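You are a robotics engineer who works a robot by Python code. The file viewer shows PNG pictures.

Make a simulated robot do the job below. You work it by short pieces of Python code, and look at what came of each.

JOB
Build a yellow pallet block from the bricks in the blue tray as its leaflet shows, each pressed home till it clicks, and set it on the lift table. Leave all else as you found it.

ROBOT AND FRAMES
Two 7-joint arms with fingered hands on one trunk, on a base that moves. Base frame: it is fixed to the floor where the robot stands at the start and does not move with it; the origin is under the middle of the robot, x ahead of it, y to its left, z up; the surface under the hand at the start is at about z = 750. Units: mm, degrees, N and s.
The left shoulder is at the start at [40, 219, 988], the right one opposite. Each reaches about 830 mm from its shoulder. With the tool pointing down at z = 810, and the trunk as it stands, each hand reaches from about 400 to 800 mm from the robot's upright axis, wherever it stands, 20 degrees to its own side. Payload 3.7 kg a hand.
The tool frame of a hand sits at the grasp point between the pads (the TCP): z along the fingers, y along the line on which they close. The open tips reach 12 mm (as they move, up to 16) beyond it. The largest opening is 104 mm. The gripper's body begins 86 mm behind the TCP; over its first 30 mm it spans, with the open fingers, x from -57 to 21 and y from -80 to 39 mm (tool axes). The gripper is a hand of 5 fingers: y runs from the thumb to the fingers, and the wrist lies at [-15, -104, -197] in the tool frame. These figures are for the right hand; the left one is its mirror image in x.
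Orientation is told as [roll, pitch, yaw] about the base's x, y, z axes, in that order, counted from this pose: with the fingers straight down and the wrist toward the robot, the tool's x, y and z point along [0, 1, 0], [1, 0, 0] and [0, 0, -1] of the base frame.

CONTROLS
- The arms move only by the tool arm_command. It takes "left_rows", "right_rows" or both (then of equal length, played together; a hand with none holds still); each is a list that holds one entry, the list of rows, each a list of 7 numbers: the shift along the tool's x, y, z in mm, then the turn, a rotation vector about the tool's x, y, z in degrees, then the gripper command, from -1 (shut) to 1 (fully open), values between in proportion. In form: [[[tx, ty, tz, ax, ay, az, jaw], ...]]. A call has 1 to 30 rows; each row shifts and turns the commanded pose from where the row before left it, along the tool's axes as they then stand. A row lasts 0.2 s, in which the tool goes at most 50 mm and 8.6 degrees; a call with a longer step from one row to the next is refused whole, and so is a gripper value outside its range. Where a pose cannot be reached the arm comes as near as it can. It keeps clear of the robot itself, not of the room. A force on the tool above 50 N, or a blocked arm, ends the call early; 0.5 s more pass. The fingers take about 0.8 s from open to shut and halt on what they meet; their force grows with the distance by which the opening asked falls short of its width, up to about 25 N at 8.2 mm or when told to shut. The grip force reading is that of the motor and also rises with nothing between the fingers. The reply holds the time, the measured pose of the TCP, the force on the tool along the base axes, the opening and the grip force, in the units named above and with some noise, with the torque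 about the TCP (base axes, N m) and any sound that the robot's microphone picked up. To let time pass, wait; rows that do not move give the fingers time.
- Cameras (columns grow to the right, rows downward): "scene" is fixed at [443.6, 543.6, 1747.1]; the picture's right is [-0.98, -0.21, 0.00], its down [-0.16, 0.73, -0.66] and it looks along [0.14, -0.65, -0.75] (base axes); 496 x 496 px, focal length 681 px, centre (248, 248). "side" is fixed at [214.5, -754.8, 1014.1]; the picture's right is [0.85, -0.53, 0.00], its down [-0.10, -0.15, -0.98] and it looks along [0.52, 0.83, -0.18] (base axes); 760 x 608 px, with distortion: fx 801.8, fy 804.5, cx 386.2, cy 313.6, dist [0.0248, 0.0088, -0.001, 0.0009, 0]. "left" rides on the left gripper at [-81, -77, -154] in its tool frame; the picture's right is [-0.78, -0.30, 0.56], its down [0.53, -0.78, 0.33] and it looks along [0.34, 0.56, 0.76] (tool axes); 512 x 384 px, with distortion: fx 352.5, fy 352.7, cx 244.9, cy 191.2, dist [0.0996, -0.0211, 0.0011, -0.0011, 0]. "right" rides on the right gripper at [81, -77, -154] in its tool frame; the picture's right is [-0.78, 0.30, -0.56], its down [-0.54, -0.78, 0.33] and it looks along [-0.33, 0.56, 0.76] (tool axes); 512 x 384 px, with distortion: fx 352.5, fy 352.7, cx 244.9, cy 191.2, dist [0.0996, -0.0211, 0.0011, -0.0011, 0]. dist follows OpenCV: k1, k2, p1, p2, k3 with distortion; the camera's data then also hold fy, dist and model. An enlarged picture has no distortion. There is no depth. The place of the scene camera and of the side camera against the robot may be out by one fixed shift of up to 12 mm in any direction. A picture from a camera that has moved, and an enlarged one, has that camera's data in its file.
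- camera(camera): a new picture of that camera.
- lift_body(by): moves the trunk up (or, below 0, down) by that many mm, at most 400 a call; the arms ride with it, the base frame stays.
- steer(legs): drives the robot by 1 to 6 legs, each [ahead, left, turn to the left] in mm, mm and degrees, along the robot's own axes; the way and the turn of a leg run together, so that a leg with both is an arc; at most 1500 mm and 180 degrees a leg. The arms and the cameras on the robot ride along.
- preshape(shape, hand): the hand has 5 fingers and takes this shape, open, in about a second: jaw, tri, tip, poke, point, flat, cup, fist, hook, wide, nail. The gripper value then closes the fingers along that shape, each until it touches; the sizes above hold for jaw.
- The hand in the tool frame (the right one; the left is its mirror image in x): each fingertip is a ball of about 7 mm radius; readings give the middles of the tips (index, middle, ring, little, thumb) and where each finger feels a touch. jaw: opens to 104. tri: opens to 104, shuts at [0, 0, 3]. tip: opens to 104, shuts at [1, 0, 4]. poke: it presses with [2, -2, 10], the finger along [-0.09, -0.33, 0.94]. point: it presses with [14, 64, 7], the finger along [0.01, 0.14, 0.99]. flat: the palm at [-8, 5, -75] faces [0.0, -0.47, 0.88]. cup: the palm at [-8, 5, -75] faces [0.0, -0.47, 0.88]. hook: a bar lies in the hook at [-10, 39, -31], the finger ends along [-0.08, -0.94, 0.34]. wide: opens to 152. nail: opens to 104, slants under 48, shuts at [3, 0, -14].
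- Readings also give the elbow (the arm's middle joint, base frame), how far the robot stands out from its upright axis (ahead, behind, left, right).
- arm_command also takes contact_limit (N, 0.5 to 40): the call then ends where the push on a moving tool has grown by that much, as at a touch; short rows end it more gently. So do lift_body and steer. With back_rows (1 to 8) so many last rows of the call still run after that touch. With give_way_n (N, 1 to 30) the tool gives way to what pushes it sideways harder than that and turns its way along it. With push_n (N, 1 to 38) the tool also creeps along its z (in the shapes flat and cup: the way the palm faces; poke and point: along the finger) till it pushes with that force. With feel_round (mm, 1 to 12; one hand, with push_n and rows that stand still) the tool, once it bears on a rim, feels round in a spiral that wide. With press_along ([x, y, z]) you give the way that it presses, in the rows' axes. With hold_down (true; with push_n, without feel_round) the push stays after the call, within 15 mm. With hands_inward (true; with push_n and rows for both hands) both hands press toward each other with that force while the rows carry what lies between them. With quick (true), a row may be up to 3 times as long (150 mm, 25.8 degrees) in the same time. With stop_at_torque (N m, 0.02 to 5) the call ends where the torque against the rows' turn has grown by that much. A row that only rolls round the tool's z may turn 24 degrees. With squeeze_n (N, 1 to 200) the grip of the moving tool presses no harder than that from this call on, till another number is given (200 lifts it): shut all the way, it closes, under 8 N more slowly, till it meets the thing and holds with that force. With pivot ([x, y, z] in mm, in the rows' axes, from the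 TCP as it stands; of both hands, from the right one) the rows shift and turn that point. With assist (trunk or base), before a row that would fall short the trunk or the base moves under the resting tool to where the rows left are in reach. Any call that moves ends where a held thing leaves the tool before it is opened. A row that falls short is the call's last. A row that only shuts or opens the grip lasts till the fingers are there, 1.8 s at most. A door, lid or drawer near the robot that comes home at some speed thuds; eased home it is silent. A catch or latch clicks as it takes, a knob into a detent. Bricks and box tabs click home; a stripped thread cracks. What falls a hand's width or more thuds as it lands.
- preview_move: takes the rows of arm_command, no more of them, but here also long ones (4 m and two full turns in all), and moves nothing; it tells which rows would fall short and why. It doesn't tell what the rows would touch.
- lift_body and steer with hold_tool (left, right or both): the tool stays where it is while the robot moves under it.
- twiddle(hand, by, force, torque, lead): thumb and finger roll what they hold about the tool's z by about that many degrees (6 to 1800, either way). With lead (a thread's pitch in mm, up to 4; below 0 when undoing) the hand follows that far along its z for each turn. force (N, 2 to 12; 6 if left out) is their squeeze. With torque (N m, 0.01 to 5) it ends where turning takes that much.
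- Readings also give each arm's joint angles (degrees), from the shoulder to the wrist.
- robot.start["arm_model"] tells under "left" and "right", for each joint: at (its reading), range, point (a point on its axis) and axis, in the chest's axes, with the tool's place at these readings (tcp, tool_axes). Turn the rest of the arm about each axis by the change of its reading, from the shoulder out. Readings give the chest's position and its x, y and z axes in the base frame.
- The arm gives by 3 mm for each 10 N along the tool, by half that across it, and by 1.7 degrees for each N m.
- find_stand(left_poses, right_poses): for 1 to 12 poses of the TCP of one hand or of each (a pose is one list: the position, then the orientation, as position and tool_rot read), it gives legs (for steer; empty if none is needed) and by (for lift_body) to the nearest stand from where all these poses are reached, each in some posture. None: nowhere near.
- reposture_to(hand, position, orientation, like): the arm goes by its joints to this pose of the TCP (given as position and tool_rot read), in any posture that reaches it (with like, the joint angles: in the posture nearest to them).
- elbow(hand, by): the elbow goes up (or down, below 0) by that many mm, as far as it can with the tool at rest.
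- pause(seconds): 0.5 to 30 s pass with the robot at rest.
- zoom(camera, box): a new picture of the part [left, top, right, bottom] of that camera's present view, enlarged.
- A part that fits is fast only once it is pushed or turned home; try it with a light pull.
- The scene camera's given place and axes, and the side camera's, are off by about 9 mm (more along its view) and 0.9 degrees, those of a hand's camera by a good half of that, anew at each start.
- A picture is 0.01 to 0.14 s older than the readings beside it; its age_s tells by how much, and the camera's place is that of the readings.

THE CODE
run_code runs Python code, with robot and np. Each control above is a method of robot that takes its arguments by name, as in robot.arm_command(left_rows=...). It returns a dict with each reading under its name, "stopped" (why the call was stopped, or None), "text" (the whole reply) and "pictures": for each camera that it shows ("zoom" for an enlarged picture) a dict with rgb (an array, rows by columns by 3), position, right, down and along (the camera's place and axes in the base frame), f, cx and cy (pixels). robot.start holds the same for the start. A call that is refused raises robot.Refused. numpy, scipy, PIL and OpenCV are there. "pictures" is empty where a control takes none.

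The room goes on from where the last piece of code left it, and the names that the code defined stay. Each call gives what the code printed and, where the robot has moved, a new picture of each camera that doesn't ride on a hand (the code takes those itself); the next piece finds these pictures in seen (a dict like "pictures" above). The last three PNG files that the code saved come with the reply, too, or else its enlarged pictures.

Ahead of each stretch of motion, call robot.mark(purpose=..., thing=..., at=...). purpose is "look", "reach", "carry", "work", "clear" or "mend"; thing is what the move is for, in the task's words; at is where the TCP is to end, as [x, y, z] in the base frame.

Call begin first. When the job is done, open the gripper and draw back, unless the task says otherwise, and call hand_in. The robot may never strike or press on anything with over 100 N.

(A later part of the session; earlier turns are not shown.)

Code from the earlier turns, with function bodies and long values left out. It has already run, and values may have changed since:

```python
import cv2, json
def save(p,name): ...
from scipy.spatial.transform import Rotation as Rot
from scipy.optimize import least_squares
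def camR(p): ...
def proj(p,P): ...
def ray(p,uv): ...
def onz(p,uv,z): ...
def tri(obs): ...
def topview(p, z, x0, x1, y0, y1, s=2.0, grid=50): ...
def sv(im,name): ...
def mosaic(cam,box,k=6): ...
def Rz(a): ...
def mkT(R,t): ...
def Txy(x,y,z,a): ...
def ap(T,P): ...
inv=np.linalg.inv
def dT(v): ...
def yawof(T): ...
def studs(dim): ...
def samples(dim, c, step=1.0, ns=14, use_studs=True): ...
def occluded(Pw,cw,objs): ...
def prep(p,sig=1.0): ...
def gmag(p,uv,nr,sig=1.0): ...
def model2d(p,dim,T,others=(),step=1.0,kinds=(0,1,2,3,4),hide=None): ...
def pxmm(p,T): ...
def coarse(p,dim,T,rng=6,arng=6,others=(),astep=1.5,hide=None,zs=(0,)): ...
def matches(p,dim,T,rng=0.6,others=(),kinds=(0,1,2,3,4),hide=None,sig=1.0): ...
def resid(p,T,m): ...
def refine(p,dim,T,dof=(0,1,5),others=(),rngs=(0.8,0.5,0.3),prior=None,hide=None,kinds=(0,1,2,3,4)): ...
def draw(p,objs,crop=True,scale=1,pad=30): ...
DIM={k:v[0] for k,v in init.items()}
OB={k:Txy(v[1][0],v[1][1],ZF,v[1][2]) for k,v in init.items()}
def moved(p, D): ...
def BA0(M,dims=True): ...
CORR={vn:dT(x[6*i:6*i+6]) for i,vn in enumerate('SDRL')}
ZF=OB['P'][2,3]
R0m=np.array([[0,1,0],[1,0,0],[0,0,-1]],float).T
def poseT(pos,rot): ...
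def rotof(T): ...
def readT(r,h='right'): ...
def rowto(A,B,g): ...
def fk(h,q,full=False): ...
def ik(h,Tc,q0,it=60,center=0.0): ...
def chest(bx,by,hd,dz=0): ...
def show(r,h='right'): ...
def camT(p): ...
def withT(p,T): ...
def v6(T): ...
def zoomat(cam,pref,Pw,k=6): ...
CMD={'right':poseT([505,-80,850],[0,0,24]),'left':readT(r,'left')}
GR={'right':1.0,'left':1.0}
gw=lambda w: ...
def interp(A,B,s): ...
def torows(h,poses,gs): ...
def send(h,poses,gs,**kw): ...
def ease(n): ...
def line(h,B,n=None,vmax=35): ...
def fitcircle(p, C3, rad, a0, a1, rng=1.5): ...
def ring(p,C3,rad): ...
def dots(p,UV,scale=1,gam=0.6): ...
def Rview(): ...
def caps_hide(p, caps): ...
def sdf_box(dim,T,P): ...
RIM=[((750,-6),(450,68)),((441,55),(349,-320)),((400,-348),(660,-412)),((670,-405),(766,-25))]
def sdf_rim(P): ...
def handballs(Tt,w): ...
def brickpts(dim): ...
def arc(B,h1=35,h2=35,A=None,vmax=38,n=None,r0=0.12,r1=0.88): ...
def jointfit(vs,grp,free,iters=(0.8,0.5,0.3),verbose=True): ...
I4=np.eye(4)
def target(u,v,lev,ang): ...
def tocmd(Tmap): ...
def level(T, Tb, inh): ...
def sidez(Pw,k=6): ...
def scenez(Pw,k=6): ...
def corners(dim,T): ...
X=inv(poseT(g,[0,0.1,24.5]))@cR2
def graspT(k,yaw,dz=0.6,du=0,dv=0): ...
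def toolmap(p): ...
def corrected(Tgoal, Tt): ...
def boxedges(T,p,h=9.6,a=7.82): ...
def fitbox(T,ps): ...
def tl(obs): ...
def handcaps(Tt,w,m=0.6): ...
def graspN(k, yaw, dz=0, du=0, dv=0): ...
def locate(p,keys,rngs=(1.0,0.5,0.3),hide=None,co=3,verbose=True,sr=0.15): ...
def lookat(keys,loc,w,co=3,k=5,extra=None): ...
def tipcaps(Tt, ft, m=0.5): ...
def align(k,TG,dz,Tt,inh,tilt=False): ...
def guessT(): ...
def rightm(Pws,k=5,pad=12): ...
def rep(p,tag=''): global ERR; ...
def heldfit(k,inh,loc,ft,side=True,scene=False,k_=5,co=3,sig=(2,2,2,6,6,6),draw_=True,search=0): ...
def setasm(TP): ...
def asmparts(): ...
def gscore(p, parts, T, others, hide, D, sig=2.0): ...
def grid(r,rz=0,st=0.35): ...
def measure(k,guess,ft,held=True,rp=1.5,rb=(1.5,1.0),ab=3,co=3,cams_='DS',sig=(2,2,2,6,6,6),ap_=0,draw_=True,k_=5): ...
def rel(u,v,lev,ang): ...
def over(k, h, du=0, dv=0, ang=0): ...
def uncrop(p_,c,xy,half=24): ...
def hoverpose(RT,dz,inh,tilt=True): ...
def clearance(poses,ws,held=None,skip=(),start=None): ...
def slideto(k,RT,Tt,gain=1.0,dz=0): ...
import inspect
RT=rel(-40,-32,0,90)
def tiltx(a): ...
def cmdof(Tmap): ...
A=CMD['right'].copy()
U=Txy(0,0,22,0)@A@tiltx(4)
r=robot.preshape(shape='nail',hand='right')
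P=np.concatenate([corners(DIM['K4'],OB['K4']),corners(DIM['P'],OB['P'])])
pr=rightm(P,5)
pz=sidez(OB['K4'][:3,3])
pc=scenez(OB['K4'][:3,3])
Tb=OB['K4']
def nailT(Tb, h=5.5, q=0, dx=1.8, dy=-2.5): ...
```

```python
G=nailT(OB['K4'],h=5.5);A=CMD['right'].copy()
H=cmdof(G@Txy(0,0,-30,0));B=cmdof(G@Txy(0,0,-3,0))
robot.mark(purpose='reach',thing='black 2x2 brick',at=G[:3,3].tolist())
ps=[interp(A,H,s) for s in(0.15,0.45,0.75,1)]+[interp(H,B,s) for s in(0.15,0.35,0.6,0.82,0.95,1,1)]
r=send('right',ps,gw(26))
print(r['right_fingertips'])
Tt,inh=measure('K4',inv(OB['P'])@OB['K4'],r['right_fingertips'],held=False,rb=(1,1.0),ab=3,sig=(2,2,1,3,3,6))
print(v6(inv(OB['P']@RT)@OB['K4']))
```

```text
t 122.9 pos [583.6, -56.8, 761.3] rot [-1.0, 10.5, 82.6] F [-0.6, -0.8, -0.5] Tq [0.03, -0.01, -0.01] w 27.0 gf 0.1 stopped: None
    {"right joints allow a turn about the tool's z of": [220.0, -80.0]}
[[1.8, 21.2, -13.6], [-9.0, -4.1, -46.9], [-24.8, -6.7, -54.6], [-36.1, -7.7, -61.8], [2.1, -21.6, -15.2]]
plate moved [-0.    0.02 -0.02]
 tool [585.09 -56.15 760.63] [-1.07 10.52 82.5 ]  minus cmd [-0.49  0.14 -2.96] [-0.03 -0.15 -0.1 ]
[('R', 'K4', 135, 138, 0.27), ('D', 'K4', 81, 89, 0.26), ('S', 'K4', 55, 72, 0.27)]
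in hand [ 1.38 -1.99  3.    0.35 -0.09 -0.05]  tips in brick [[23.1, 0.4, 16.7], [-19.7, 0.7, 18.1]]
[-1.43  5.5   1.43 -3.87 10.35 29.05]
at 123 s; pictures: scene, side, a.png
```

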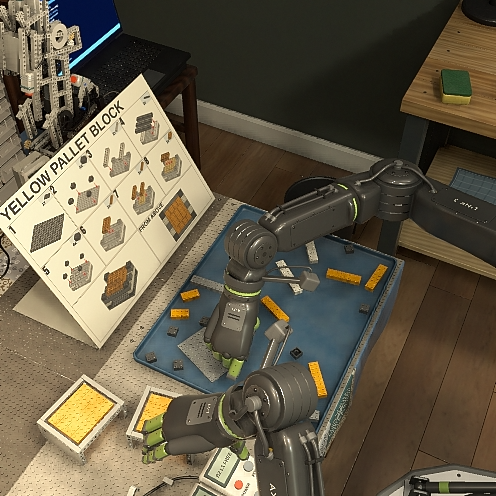

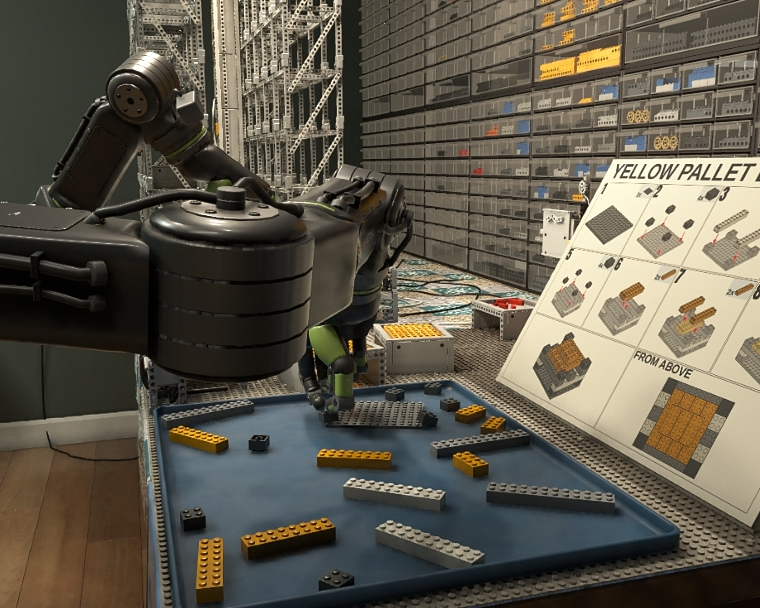

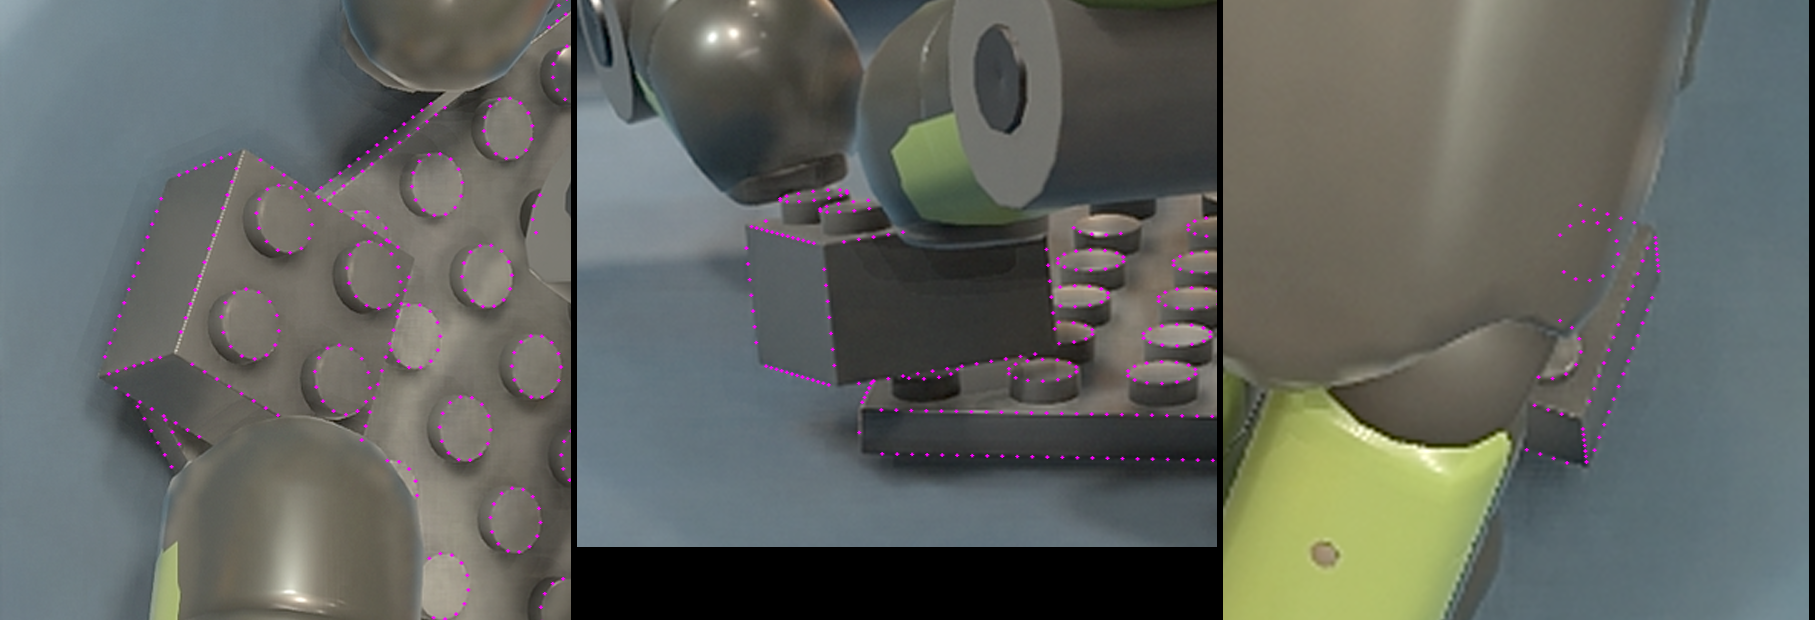

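```python
ft=np.array(r['right_fingertips']);Ci=ap(Tt,ft[0]);Ct=ap(Tt,ft[4])
Pw=np.array([Ci+[0,0,-12],Ci+[8,8,8],Ci+[-8,-8,8],Ct+[0,0,-12],Ct+[8,8,8],Ct+[-8,-8,8]])
prN=rightm(Pw,6);pdN=sidez((Ci+Ct)/2);TtN=Tt.copy()
def cropv(p,c,hw,s):
    u=proj(p,np.atleast_2d(c))[0];a=np.maximum(u-hw,0).astype(int);im=p['rgb'][a[1]:a[1]+2*hw,a[0]:a[0]+2*hw]
    print('origin',a,'scale',s,'centre',(u-a)*s);return cv2.resize(im,None,fx=s,fy=s,interpolation=cv2.INTER_CUBIC)
sv(np.hstack([cropv(prN,Ci,150,3),cropv(prN,Ct,150,3)]),'r.png')
sv(cropv(pdN,(Ci+Ct)/2,150,4),'d.png')
print(proj(pdN,np.array([Ci,Ct])))
```

```text
origin [145   0] scale 3 centre [452.17 382.53]
origin [ 15 419] scale 3 centre [452.15 452.96]
origin [229 153] scale 4 centre [602.28 602.5 ]
[[338.9  297.58]
 [422.26 309.97]]
at 123 s; pictures: r.png, d.png
```

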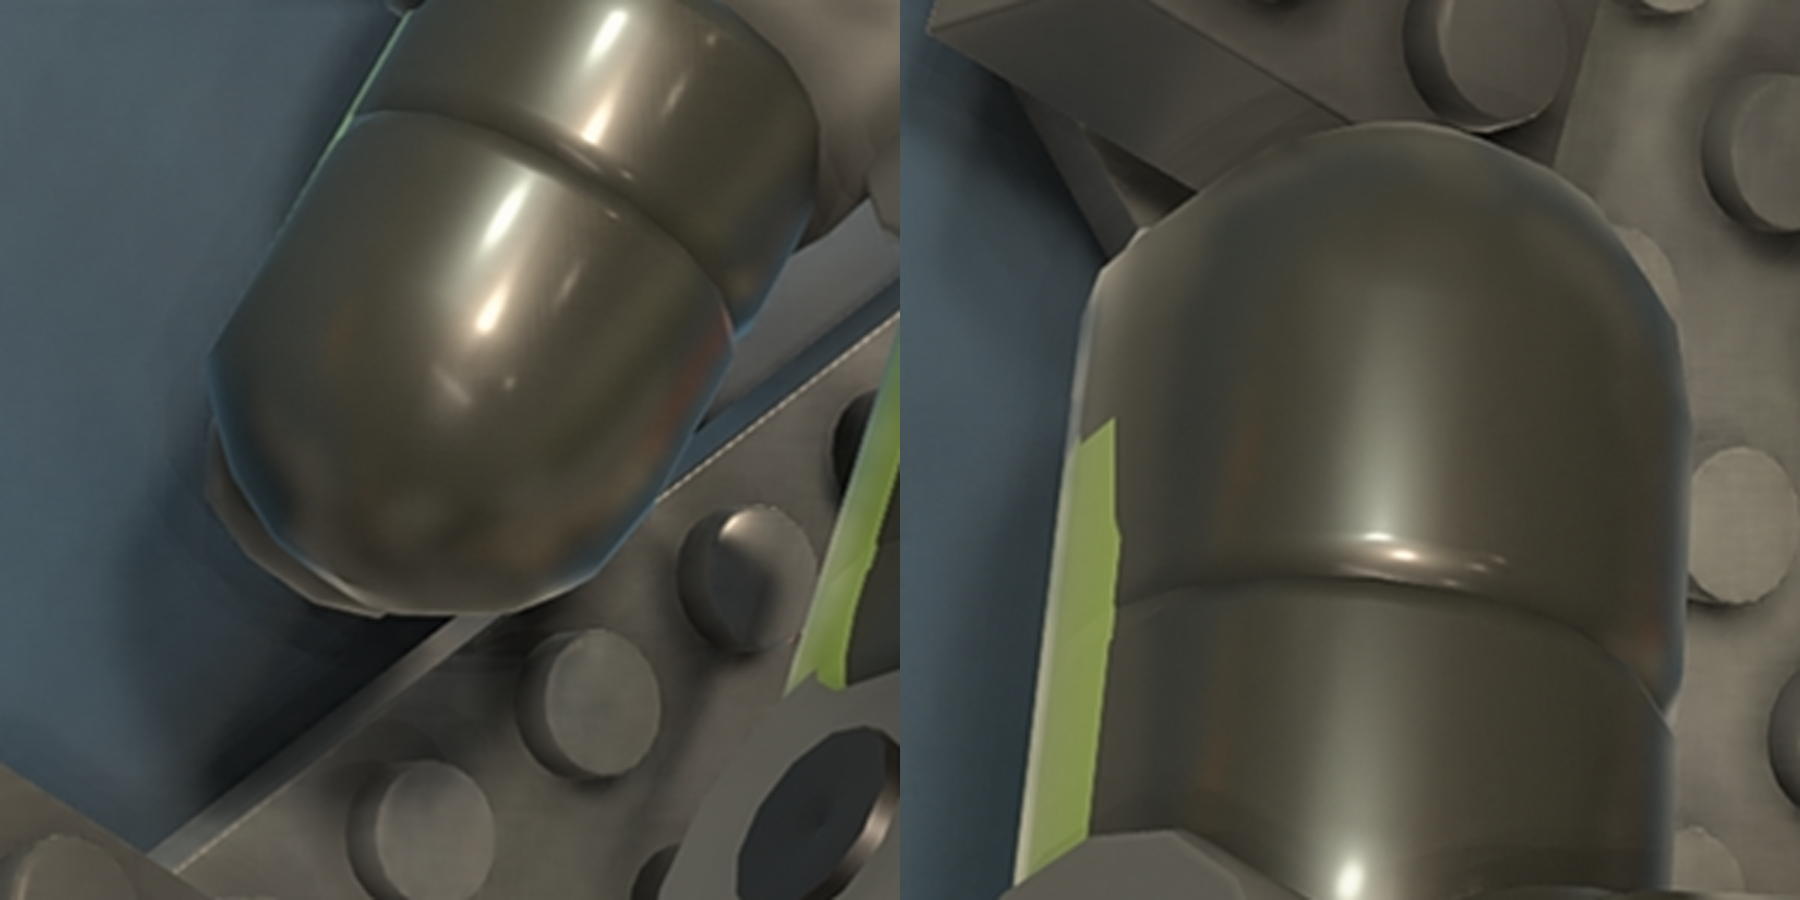

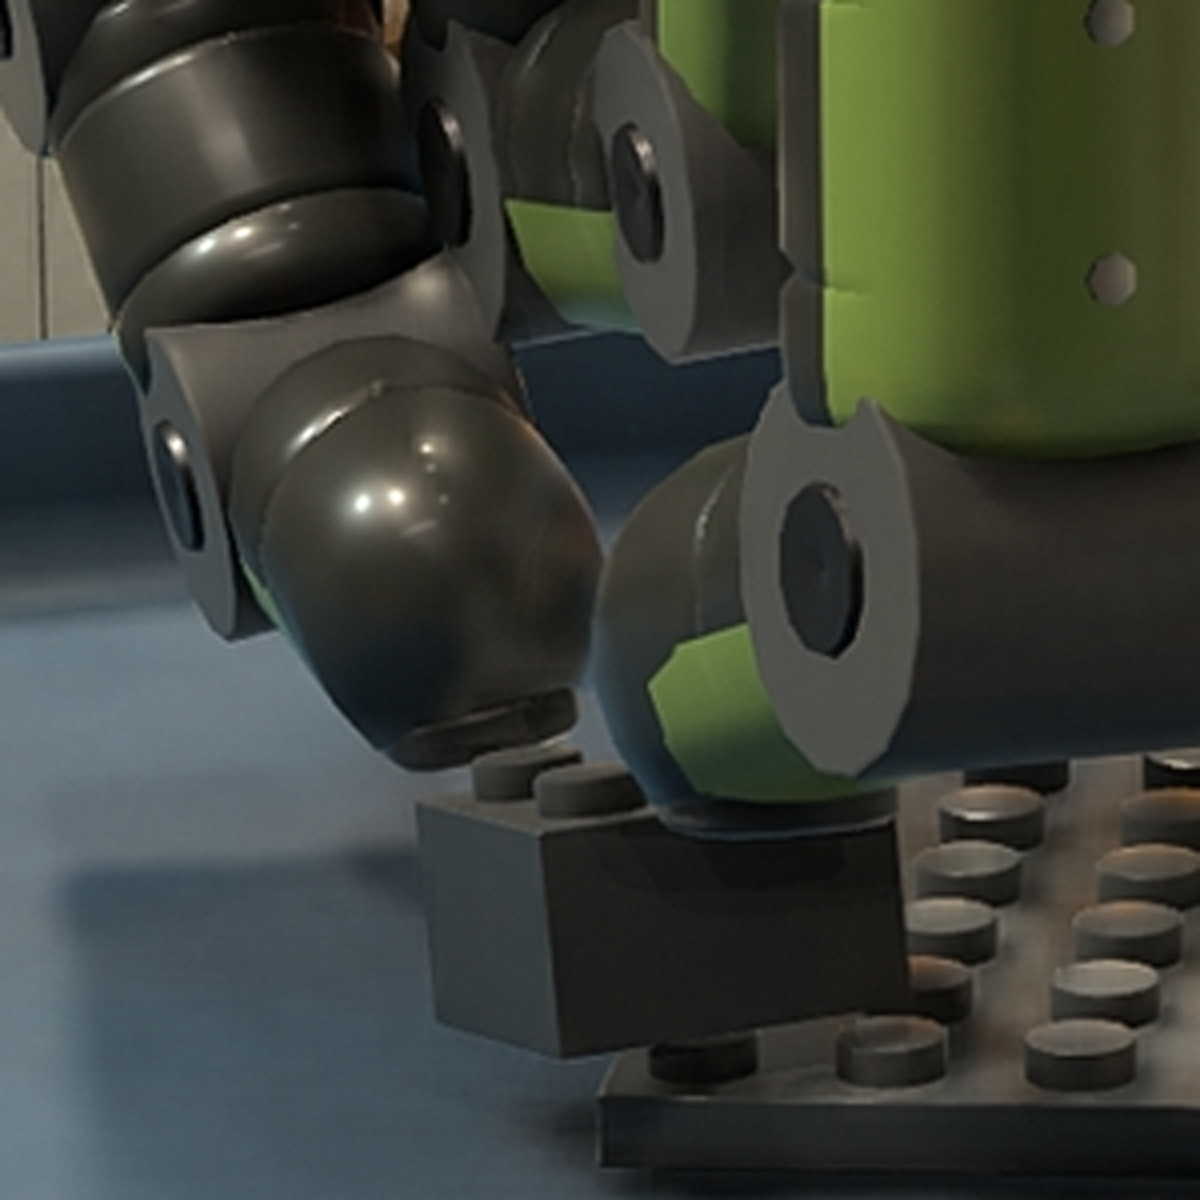

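```python
prN=withT(prN,TtN@X)
def tri2(p1,u1,p2,u2):
    o=[np.array(p1['position']),np.array(p2['position'])];d=[ray(p1,u1),ray(p2,u2)]
    d=[np.ravel(x)/np.linalg.norm(x) for x in d];M=np.zeros((3,3));b=np.zeros(3)
    for oo,dd in zip(o,d):
        Q=np.eye(3)-np.outer(dd,dd);M+=Q;b+=Q@oo
    x=np.linalg.solve(M,b);return x,[np.linalg.norm(np.cross(x-oo,dd)) for oo,dd in zip(o,d)]
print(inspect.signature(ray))
for ur,ud in[((275,572),(505,722)),((222,535),(440,750)),((325,606),(560,705))]:
    x,e=tri2(prN,np.array(ur)/3+[145,0],pdN,np.array(ud)/4+[229,153]);print(ap(inv(TtN),x).round(1),np.round(e,2))
print(ft[[0,4]])
# thumb nail underside: ray through its lowest silhouette in the side view, cut with plane y = thumb centre y
for ud in[(760,838),(665,825),(895,815)]:
    o=np.array(pdN['position']);d=np.ravel(ray(pdN,np.array(ud)/4+[229,153]));o2=ap(inv(TtN),o);d2=TtN[:3,:3].T@d
    print([ (o2+d2*(y-o2[1])/d2[1]).round(1).tolist() for y in(-26,-21.6,-17)])
```

```text
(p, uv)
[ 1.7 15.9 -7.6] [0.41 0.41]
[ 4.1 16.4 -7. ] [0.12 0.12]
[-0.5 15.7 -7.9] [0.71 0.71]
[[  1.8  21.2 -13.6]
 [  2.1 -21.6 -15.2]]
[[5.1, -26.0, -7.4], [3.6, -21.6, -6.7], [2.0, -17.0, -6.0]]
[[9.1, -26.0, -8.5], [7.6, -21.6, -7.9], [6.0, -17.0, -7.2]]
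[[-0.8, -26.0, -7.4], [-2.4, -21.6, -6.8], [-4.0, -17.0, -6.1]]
at 123 s; pictures: none, as the robot has not moved
```

```python
G=nailT(OB['K4'],h=4.0,dx=2.0,dy=-1.8)   # nail undersides 4 mm above the brick's bottom
B=corrected(G,Tt);A=CMD['right'].copy()
robot.mark(purpose='reach',thing='black 2x2 brick',at=G[:3,3].tolist())
r=send('right',[interp(A,B,.5),interp(A,B,.9),B,B,B,B],[gw(26)]*4+[-1,-1],squeeze_n=3)
print(r['right_fingertips'])
Tt,inh=measure('K4',inv(G)@OB['K4'],r['right_fingertips'],held=True,rb=(2,1.0),ab=5)
print(v6(inv(OB['P']@RT)@OB['K4']))
```

```text
t 125.1 pos [584.9, -55.7, 758.7] rot [-1.1, 11.0, 82.5] F [0.7, 2.3, 4.1] Tq [0.03, 0.02, 0.02] w 6.3 gf 2.7 stopped: None
    {'left_mean force': [-0.13, 0.03, -0.24], 'right_mean force': [0.35, 0.04, 1.14], "right joints allow a turn about the tool's z of": [220.0, -80.0]}
[[4.3, 7.9, -13.7], [-8.4, -4.5, -50.5], [-24.9, -6.7, -59.2], [-35.2, -8.0, -64.0], [1.8, -11.9, -16.9]]
plate moved [-0.08 -0.37  0.25]
 tool [585.84 -56.1  756.93] [-1.08 10.97 82.6 ]  minus cmd [-0.31  1.46 -1.29] [ 0.03 -0.06 -0.05]
[('R', 'K4', 55, 59, 0.22), ('D', 'K4', 56, 60, 0.19), ('S', 'K4', 38, 40, 0.4)]
in hand [ 2.14 -3.35 -0.45 -2.41  1.57 -0.75]  tips in brick [[11.8, 2.4, 12.7], [-7.8, 0.2, 16.8]]
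[-1.41  5.35  1.38 -1.61  8.53 29.51]
at 125 s; pictures: scene, side, a.png
```

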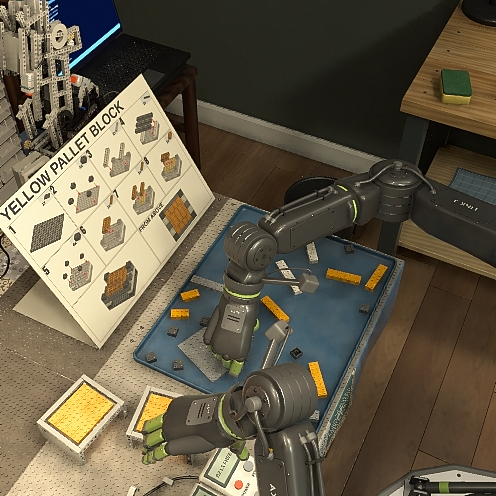

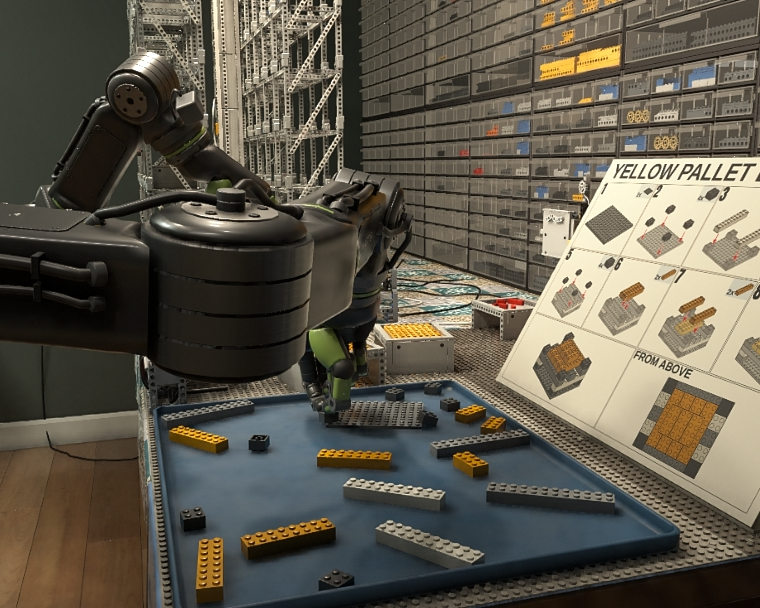

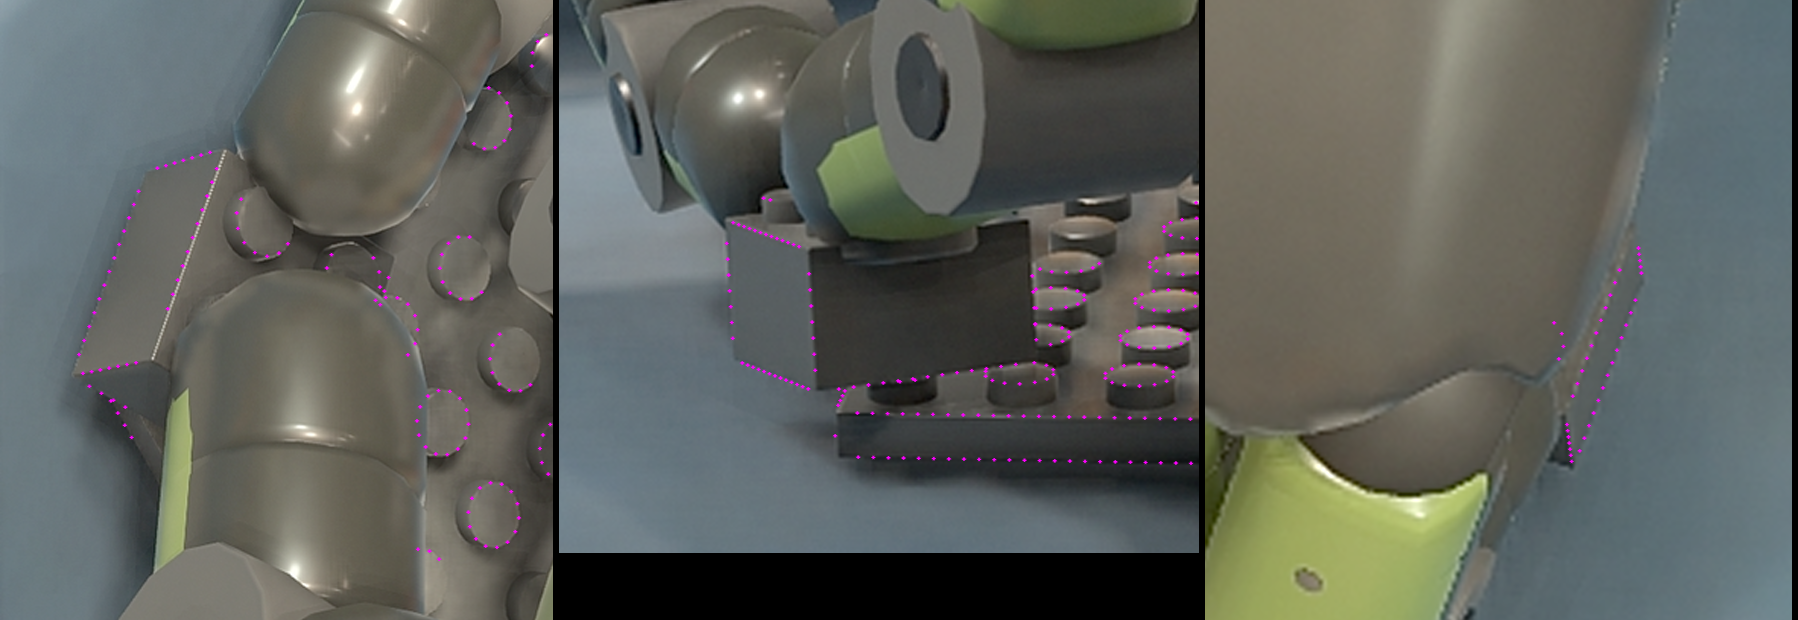

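```python
A=CMD['right'].copy();U=Txy(0,0,7,0)@A
robot.mark(purpose='mend',thing='black 2x2 brick',at=U[:3,3].tolist())
r=send('right',[interp(A,U,.25),interp(A,U,.65),U,U],-1)
print(r['right_fingertips'])
pz=sidez(OB['K4'][:3,3]);pr=rightm(corners(DIM['K4'],OB['K4']),5,25)
sv(cropv(pz,OB['K4'][:3,3]+[0,0,8],150,3),'d.png');save(pr,'r.png')
```

```text
t 126.8 pos [584.6, -57.8, 761.6] rot [-1.0, 11.0, 82.4] F [-0.5, -1.2, 0.3] Tq [-0.03, 0.01, -0.02] w 0.0 gf 3.2 stopped: stopped in row 4 (right hand): the held thing left the tool; the commanded pose is now the measured one
    {"right joints allow a turn about the tool's z of": [220.0, -80.0], 'stopped in row 4 (right hand)': 'the held thing left the tool; the commanded pose is now the measured one'}
[[3.7, 2.7, -13.0], [-8.2, -4.0, -50.8], [-23.9, -6.5, -58.3], [-36.3, -7.5, -65.2], [1.9, -7.8, -14.6]]
origin [228 107] scale 3 centre [452.42 451.79]
at 127 s; pictures: scene, side, d.png, r.png
```

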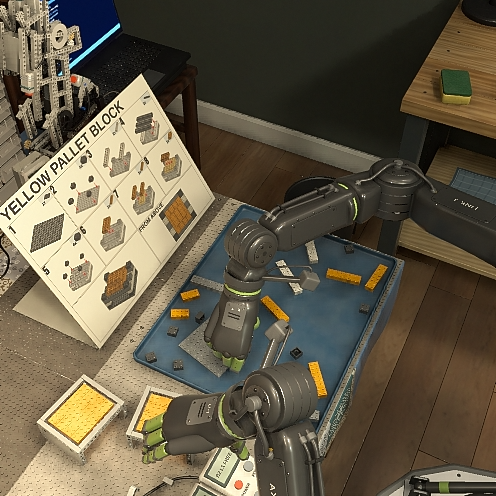

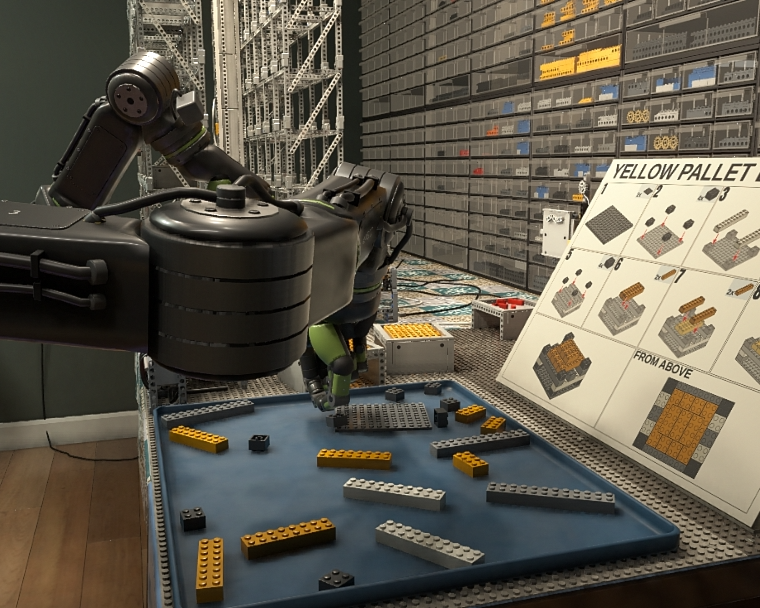

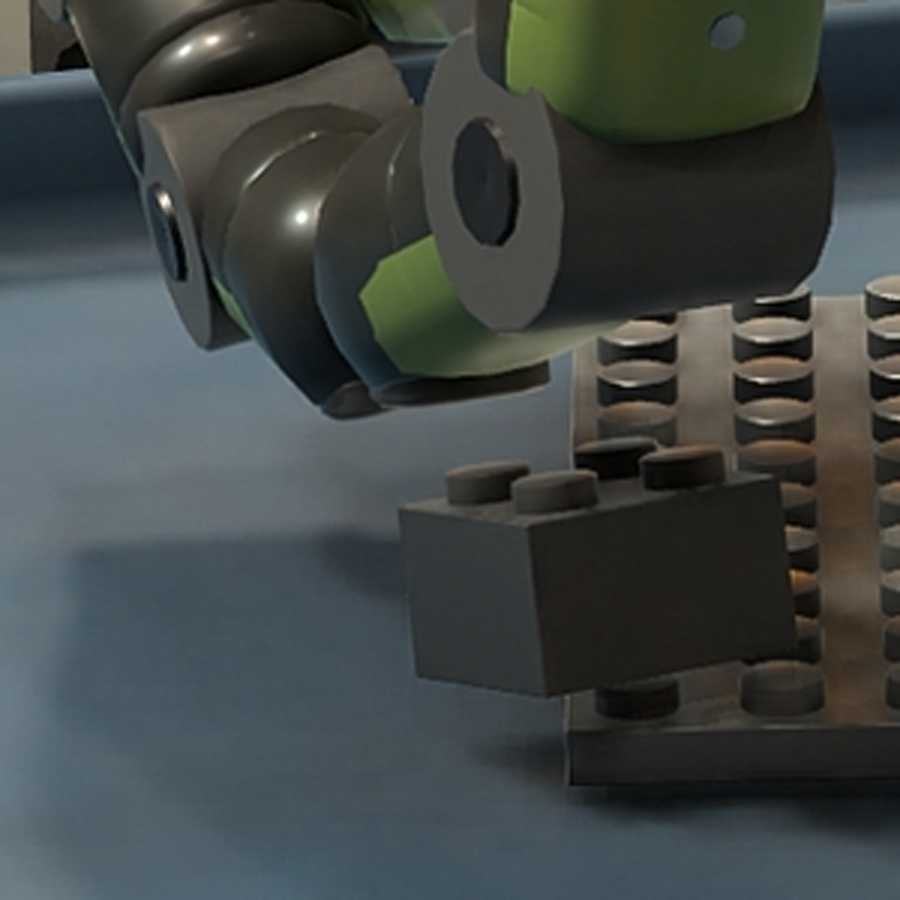

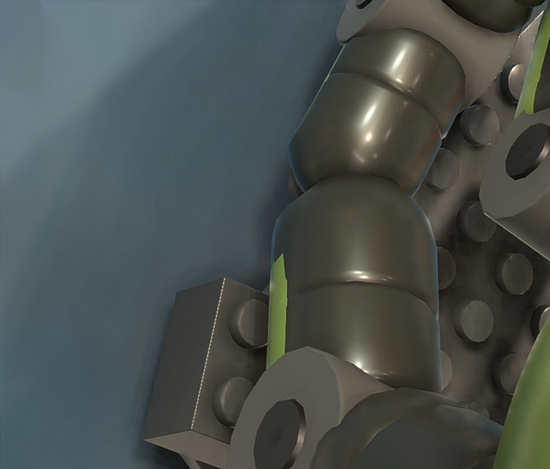

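```python
CMD['right']=readT(r,'right') if 'h' in inspect.signature(readT).parameters else readT(r)
ERR=np.zeros(3)
c=OB['P'][:3,3]
pz=sidez(c+[10,-10,0],4);pc=scenez(c+[10,-10,0],4);pr=rightm(corners(DIM['P'],OB['P']),4,40)
save(pz,'d.png');save(pc,'s.png');save(pr,'r.png')
import time;time.sleep(0.1)
```

```text
at 127 s; pictures: d.png, s.png, r.png
```

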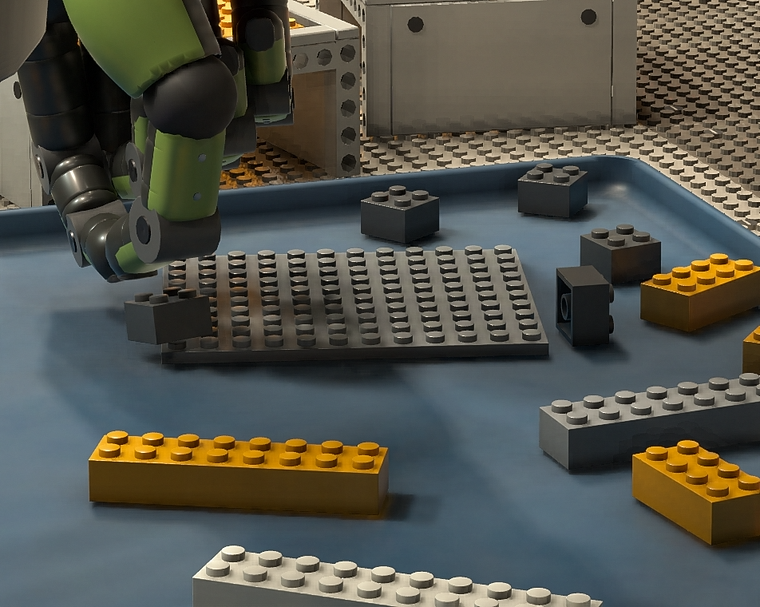

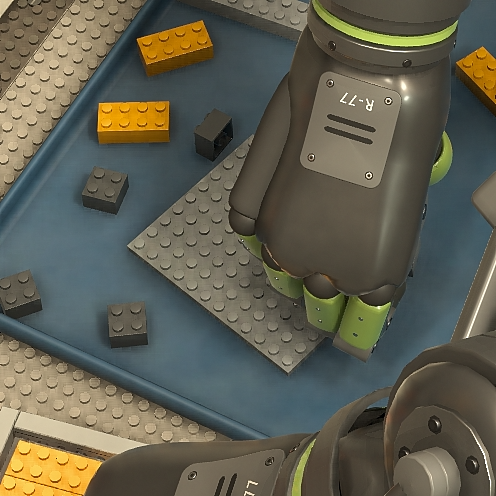

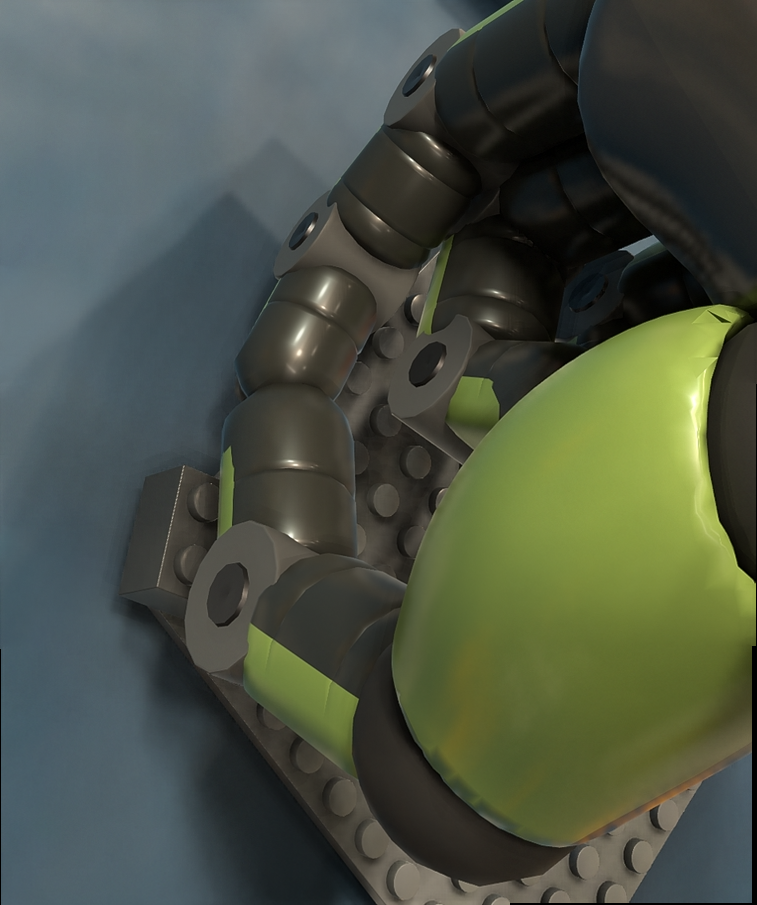

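```python
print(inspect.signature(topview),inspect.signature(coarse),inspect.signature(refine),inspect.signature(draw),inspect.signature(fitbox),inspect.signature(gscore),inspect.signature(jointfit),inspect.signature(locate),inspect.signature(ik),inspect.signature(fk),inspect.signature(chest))
print(RIM)
RELK4=inv(OB['P'])@OB['K4']
pz=sidez(c+[10,-10,0],5);pc=scenez(c+[10,-10,0],5)
hd2=caps_hide(pz,tipcaps(guessT(),r['right_fingertips'],3)+[(ap(guessT(),[-8,-10,-100]),ap(guessT(),[-15,-104,-197]),45),(ap(guessT(),[-20,10,-60]),ap(guessT(),[-20,0,-120]),42)])
D=grid(24,1.5);best=[]
for da in np.arange(-3,14,1.5):
    T2=OB['P']@Txy(0,0,0,da);sc=sum(gscore(p,[(DIM['P'],I4)],T2,[],hd2,D)[0] for p in(pz,pc));best.append((sc.max(),da,D[sc.argmax()]))
for b in best:print(b)
```

```text
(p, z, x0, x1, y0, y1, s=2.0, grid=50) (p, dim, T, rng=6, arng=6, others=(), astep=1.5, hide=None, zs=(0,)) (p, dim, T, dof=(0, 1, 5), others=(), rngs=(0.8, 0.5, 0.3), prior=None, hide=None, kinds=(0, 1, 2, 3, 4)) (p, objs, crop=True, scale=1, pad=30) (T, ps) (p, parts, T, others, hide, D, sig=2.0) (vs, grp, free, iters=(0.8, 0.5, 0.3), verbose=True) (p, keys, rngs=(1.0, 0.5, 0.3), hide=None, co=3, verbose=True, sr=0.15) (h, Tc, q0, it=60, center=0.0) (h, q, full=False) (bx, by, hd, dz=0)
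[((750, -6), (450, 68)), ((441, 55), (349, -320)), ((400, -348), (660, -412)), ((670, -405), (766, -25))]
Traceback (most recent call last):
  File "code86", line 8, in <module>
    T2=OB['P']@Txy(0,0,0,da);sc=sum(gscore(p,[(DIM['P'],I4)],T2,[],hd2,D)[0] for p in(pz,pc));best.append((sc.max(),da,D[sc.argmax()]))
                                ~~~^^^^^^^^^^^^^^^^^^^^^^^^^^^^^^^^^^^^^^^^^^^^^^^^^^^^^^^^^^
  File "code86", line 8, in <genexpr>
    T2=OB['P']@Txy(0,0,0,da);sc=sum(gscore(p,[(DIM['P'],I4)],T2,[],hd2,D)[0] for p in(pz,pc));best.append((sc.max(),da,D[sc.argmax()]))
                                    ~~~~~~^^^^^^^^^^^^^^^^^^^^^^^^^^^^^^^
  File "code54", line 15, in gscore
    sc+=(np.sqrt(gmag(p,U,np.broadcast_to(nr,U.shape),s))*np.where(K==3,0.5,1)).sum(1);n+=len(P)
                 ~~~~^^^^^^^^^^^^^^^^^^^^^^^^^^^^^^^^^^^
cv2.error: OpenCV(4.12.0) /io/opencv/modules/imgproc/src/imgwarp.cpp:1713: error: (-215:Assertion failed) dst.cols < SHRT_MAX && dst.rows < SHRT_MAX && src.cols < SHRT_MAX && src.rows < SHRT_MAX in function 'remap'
at 127 s; pictures: 832_zoom.png, 833_zoom.png
```

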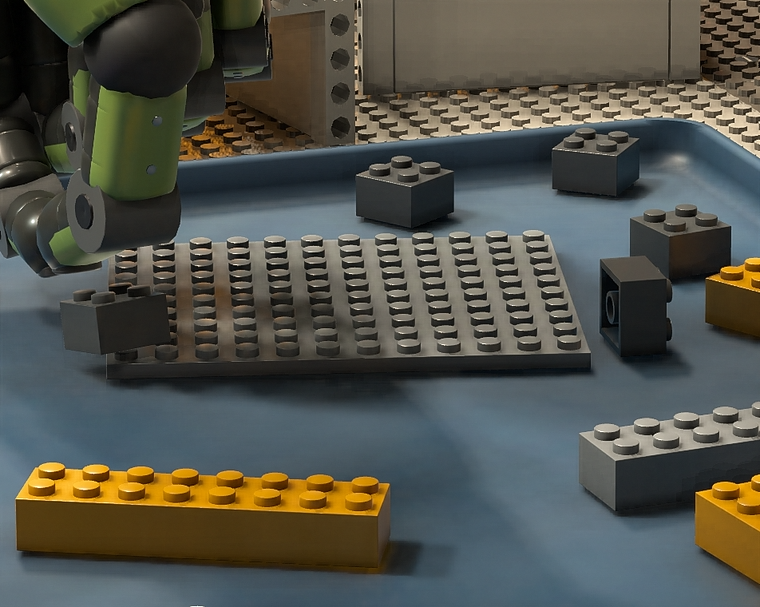

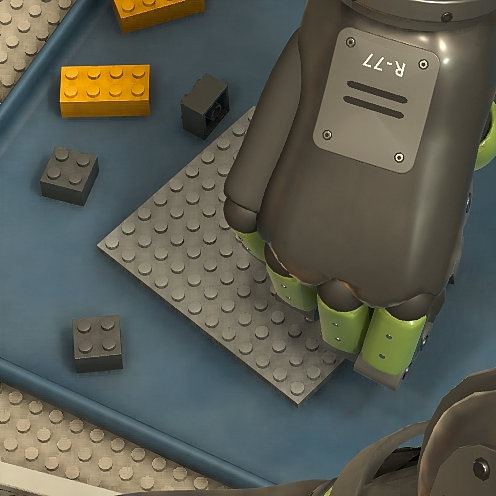

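```python
def fitcorners(pairs,z):
    W=np.array([np.ravel(onz(p,np.array([uv],float),z))[:2] for p,uv,_ in pairs]);L=np.array([l for _,_,l in pairs],float)
    f=lambda x:(ap(Txy(x[0],x[1],0,x[2]),np.c_[L,np.zeros(len(L))])[:,:2]-W).ravel()
    s=min((least_squares(f,[*W.mean(0),a]) for a in(-90,0,90)),key=lambda s:s.cost);print(s.x,s.fun.round(1));return s.x
x=fitcorners([(pc,(97,246),(47.9,39.9)),(pc,(299,404),(-47.9,39.9)),(pz,(108,364),(-47.9,-39.9)),(pz,(591,353),(47.9,-39.9))],ZF+3.2)
OB['P']=Txy(x[0],x[1],ZF,x[2]);OB['K4']=OB['P']@RELK4
ERR=np.array([0,0,0.])
Tt,inh=measure('K4',RELK4,r['right_fingertips'],held=False,rp=2,ap_=1.4,rb=(1,1.0),ab=3,sig=(2,2,1,3,3,6))
print(v6(OB['P']),v6(inv(OB['P']@RT)@OB['K4']))
S1=moved(mosaic('scene',[20,180,420,496],3),CORR['S'])
sv(topview(S1,ZF,330,900,-430,260,1.6),'t.png')
```

```text
[639.8  -68.84 -28.5 ] [ 0.3 -0.2  0.  -0.1 -0.6 -0.1  0.2  0.4]
plate moved [ 0.12  0.15 -0.24]
 tool [585.   -57.53 762.41] [-1.   11.02 82.49]  minus cmd [0.4  0.27 0.81] [0.   0.02 0.09]
[('R', 'K4', 66, 67, 0.44), ('D', 'K4', 118, 136, 0.33), ('S', 'K4', 9, 9, 0.5)]
in hand [ -0.97 -17.11   7.57   0.18  -0.89  -7.04]  tips in brick [[20.1, 1.9, 20.7], [9.5, 1.4, 22.2]]
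[639.97 -68.76 750.78   0.     0.   -28.74] [-1.35  5.59  1.67 -3.28 10.94 28.37]
at 127 s; pictures: a.png, t.png
```

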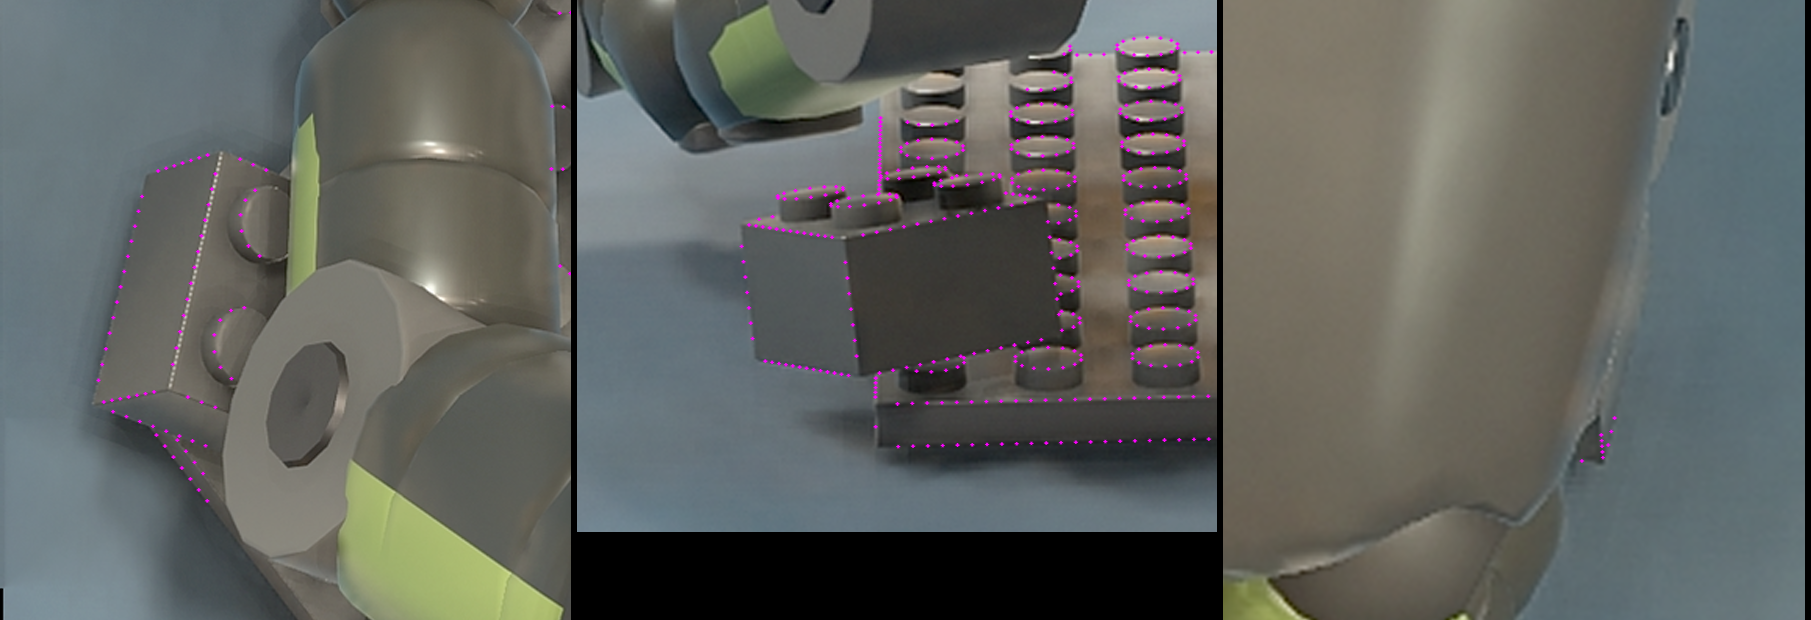

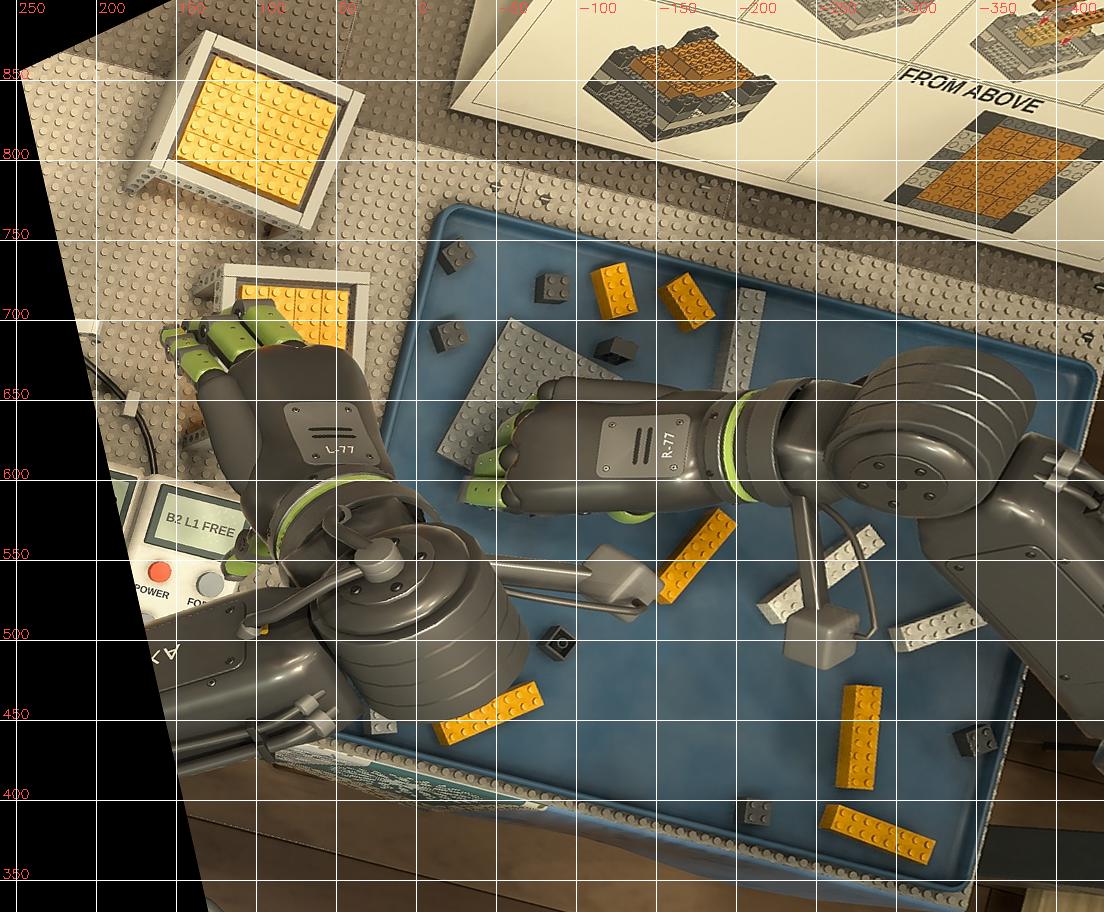

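```python
print(CMD.keys(),CMD['left'][:3,3],rotof(CMD['left']),CMD['right'][:3,3])
TIPL=np.array([-13.9,63,0.1])
def leftpose(Pw,rot):
    T=poseT([0,0,0],rot);T[:3,3]=Pw-T[:3,:3]@TIPL;return T
Ph=ap(OB['P'],np.array([24,24,3.2+8.0]))
for yw in(-60,-75,-90):
    L=tocmd(leftpose(Ph+[0,0,15],[0,0,yw]))
    pv=robot.preview_move(left_rows=[torows('left',[L],[1])])
    print(yw,L[:3,3],pv['text'][:600])
```

```text
dict_keys(['right', 'left']) [590.  177.1 898.9] [0.1 0.2 0. ] [584.6 -57.8 761.6]
-60 [652.84   2.57 779.69] every row is in reach
left fingertips at the last pose, as now bent (base frame): [[676.0, -50.0, 778.0], [692.0, -42.0, 777.0], [707.0, -34.0, 781.0], [718.0, -24.0, 800.0], [623.0, 55.0, 779.0]]
-75 [669.42   5.51 779.69] every row is in reach
left fingertips at the last pose, as now bent (base frame): [[678.0, -51.0, 778.0], [695.0, -48.0, 777.0], [712.0, -44.0, 781.0], [725.0, -37.0, 800.0], [654.0, 63.0, 779.0]]
-90 [686.2    4.06 779.69] left hand would fall short: row 1 (row 1: the arm is stretched; short by 4.0 mm and 2.0 degrees; no clear posture reaches the last pose from here; it does with the base 100.0 mm ahead and 0.0 to the left; it does with the tool turned by [0.0, -15.0, 0.0] degrees about the base axes; with assist the robot looks for a place from which the rows are in reach)
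left fingertips at the last pose, as now bent (base frame): [[680.0, -53.0, 778.0], [697.0, -54.0, 777.0], [714.0, -55.0, 781.0], [729.0, -52.0, 800.0], [686.0, 64.0, 779.0]]
at 127 s; pictures: scene, side
```

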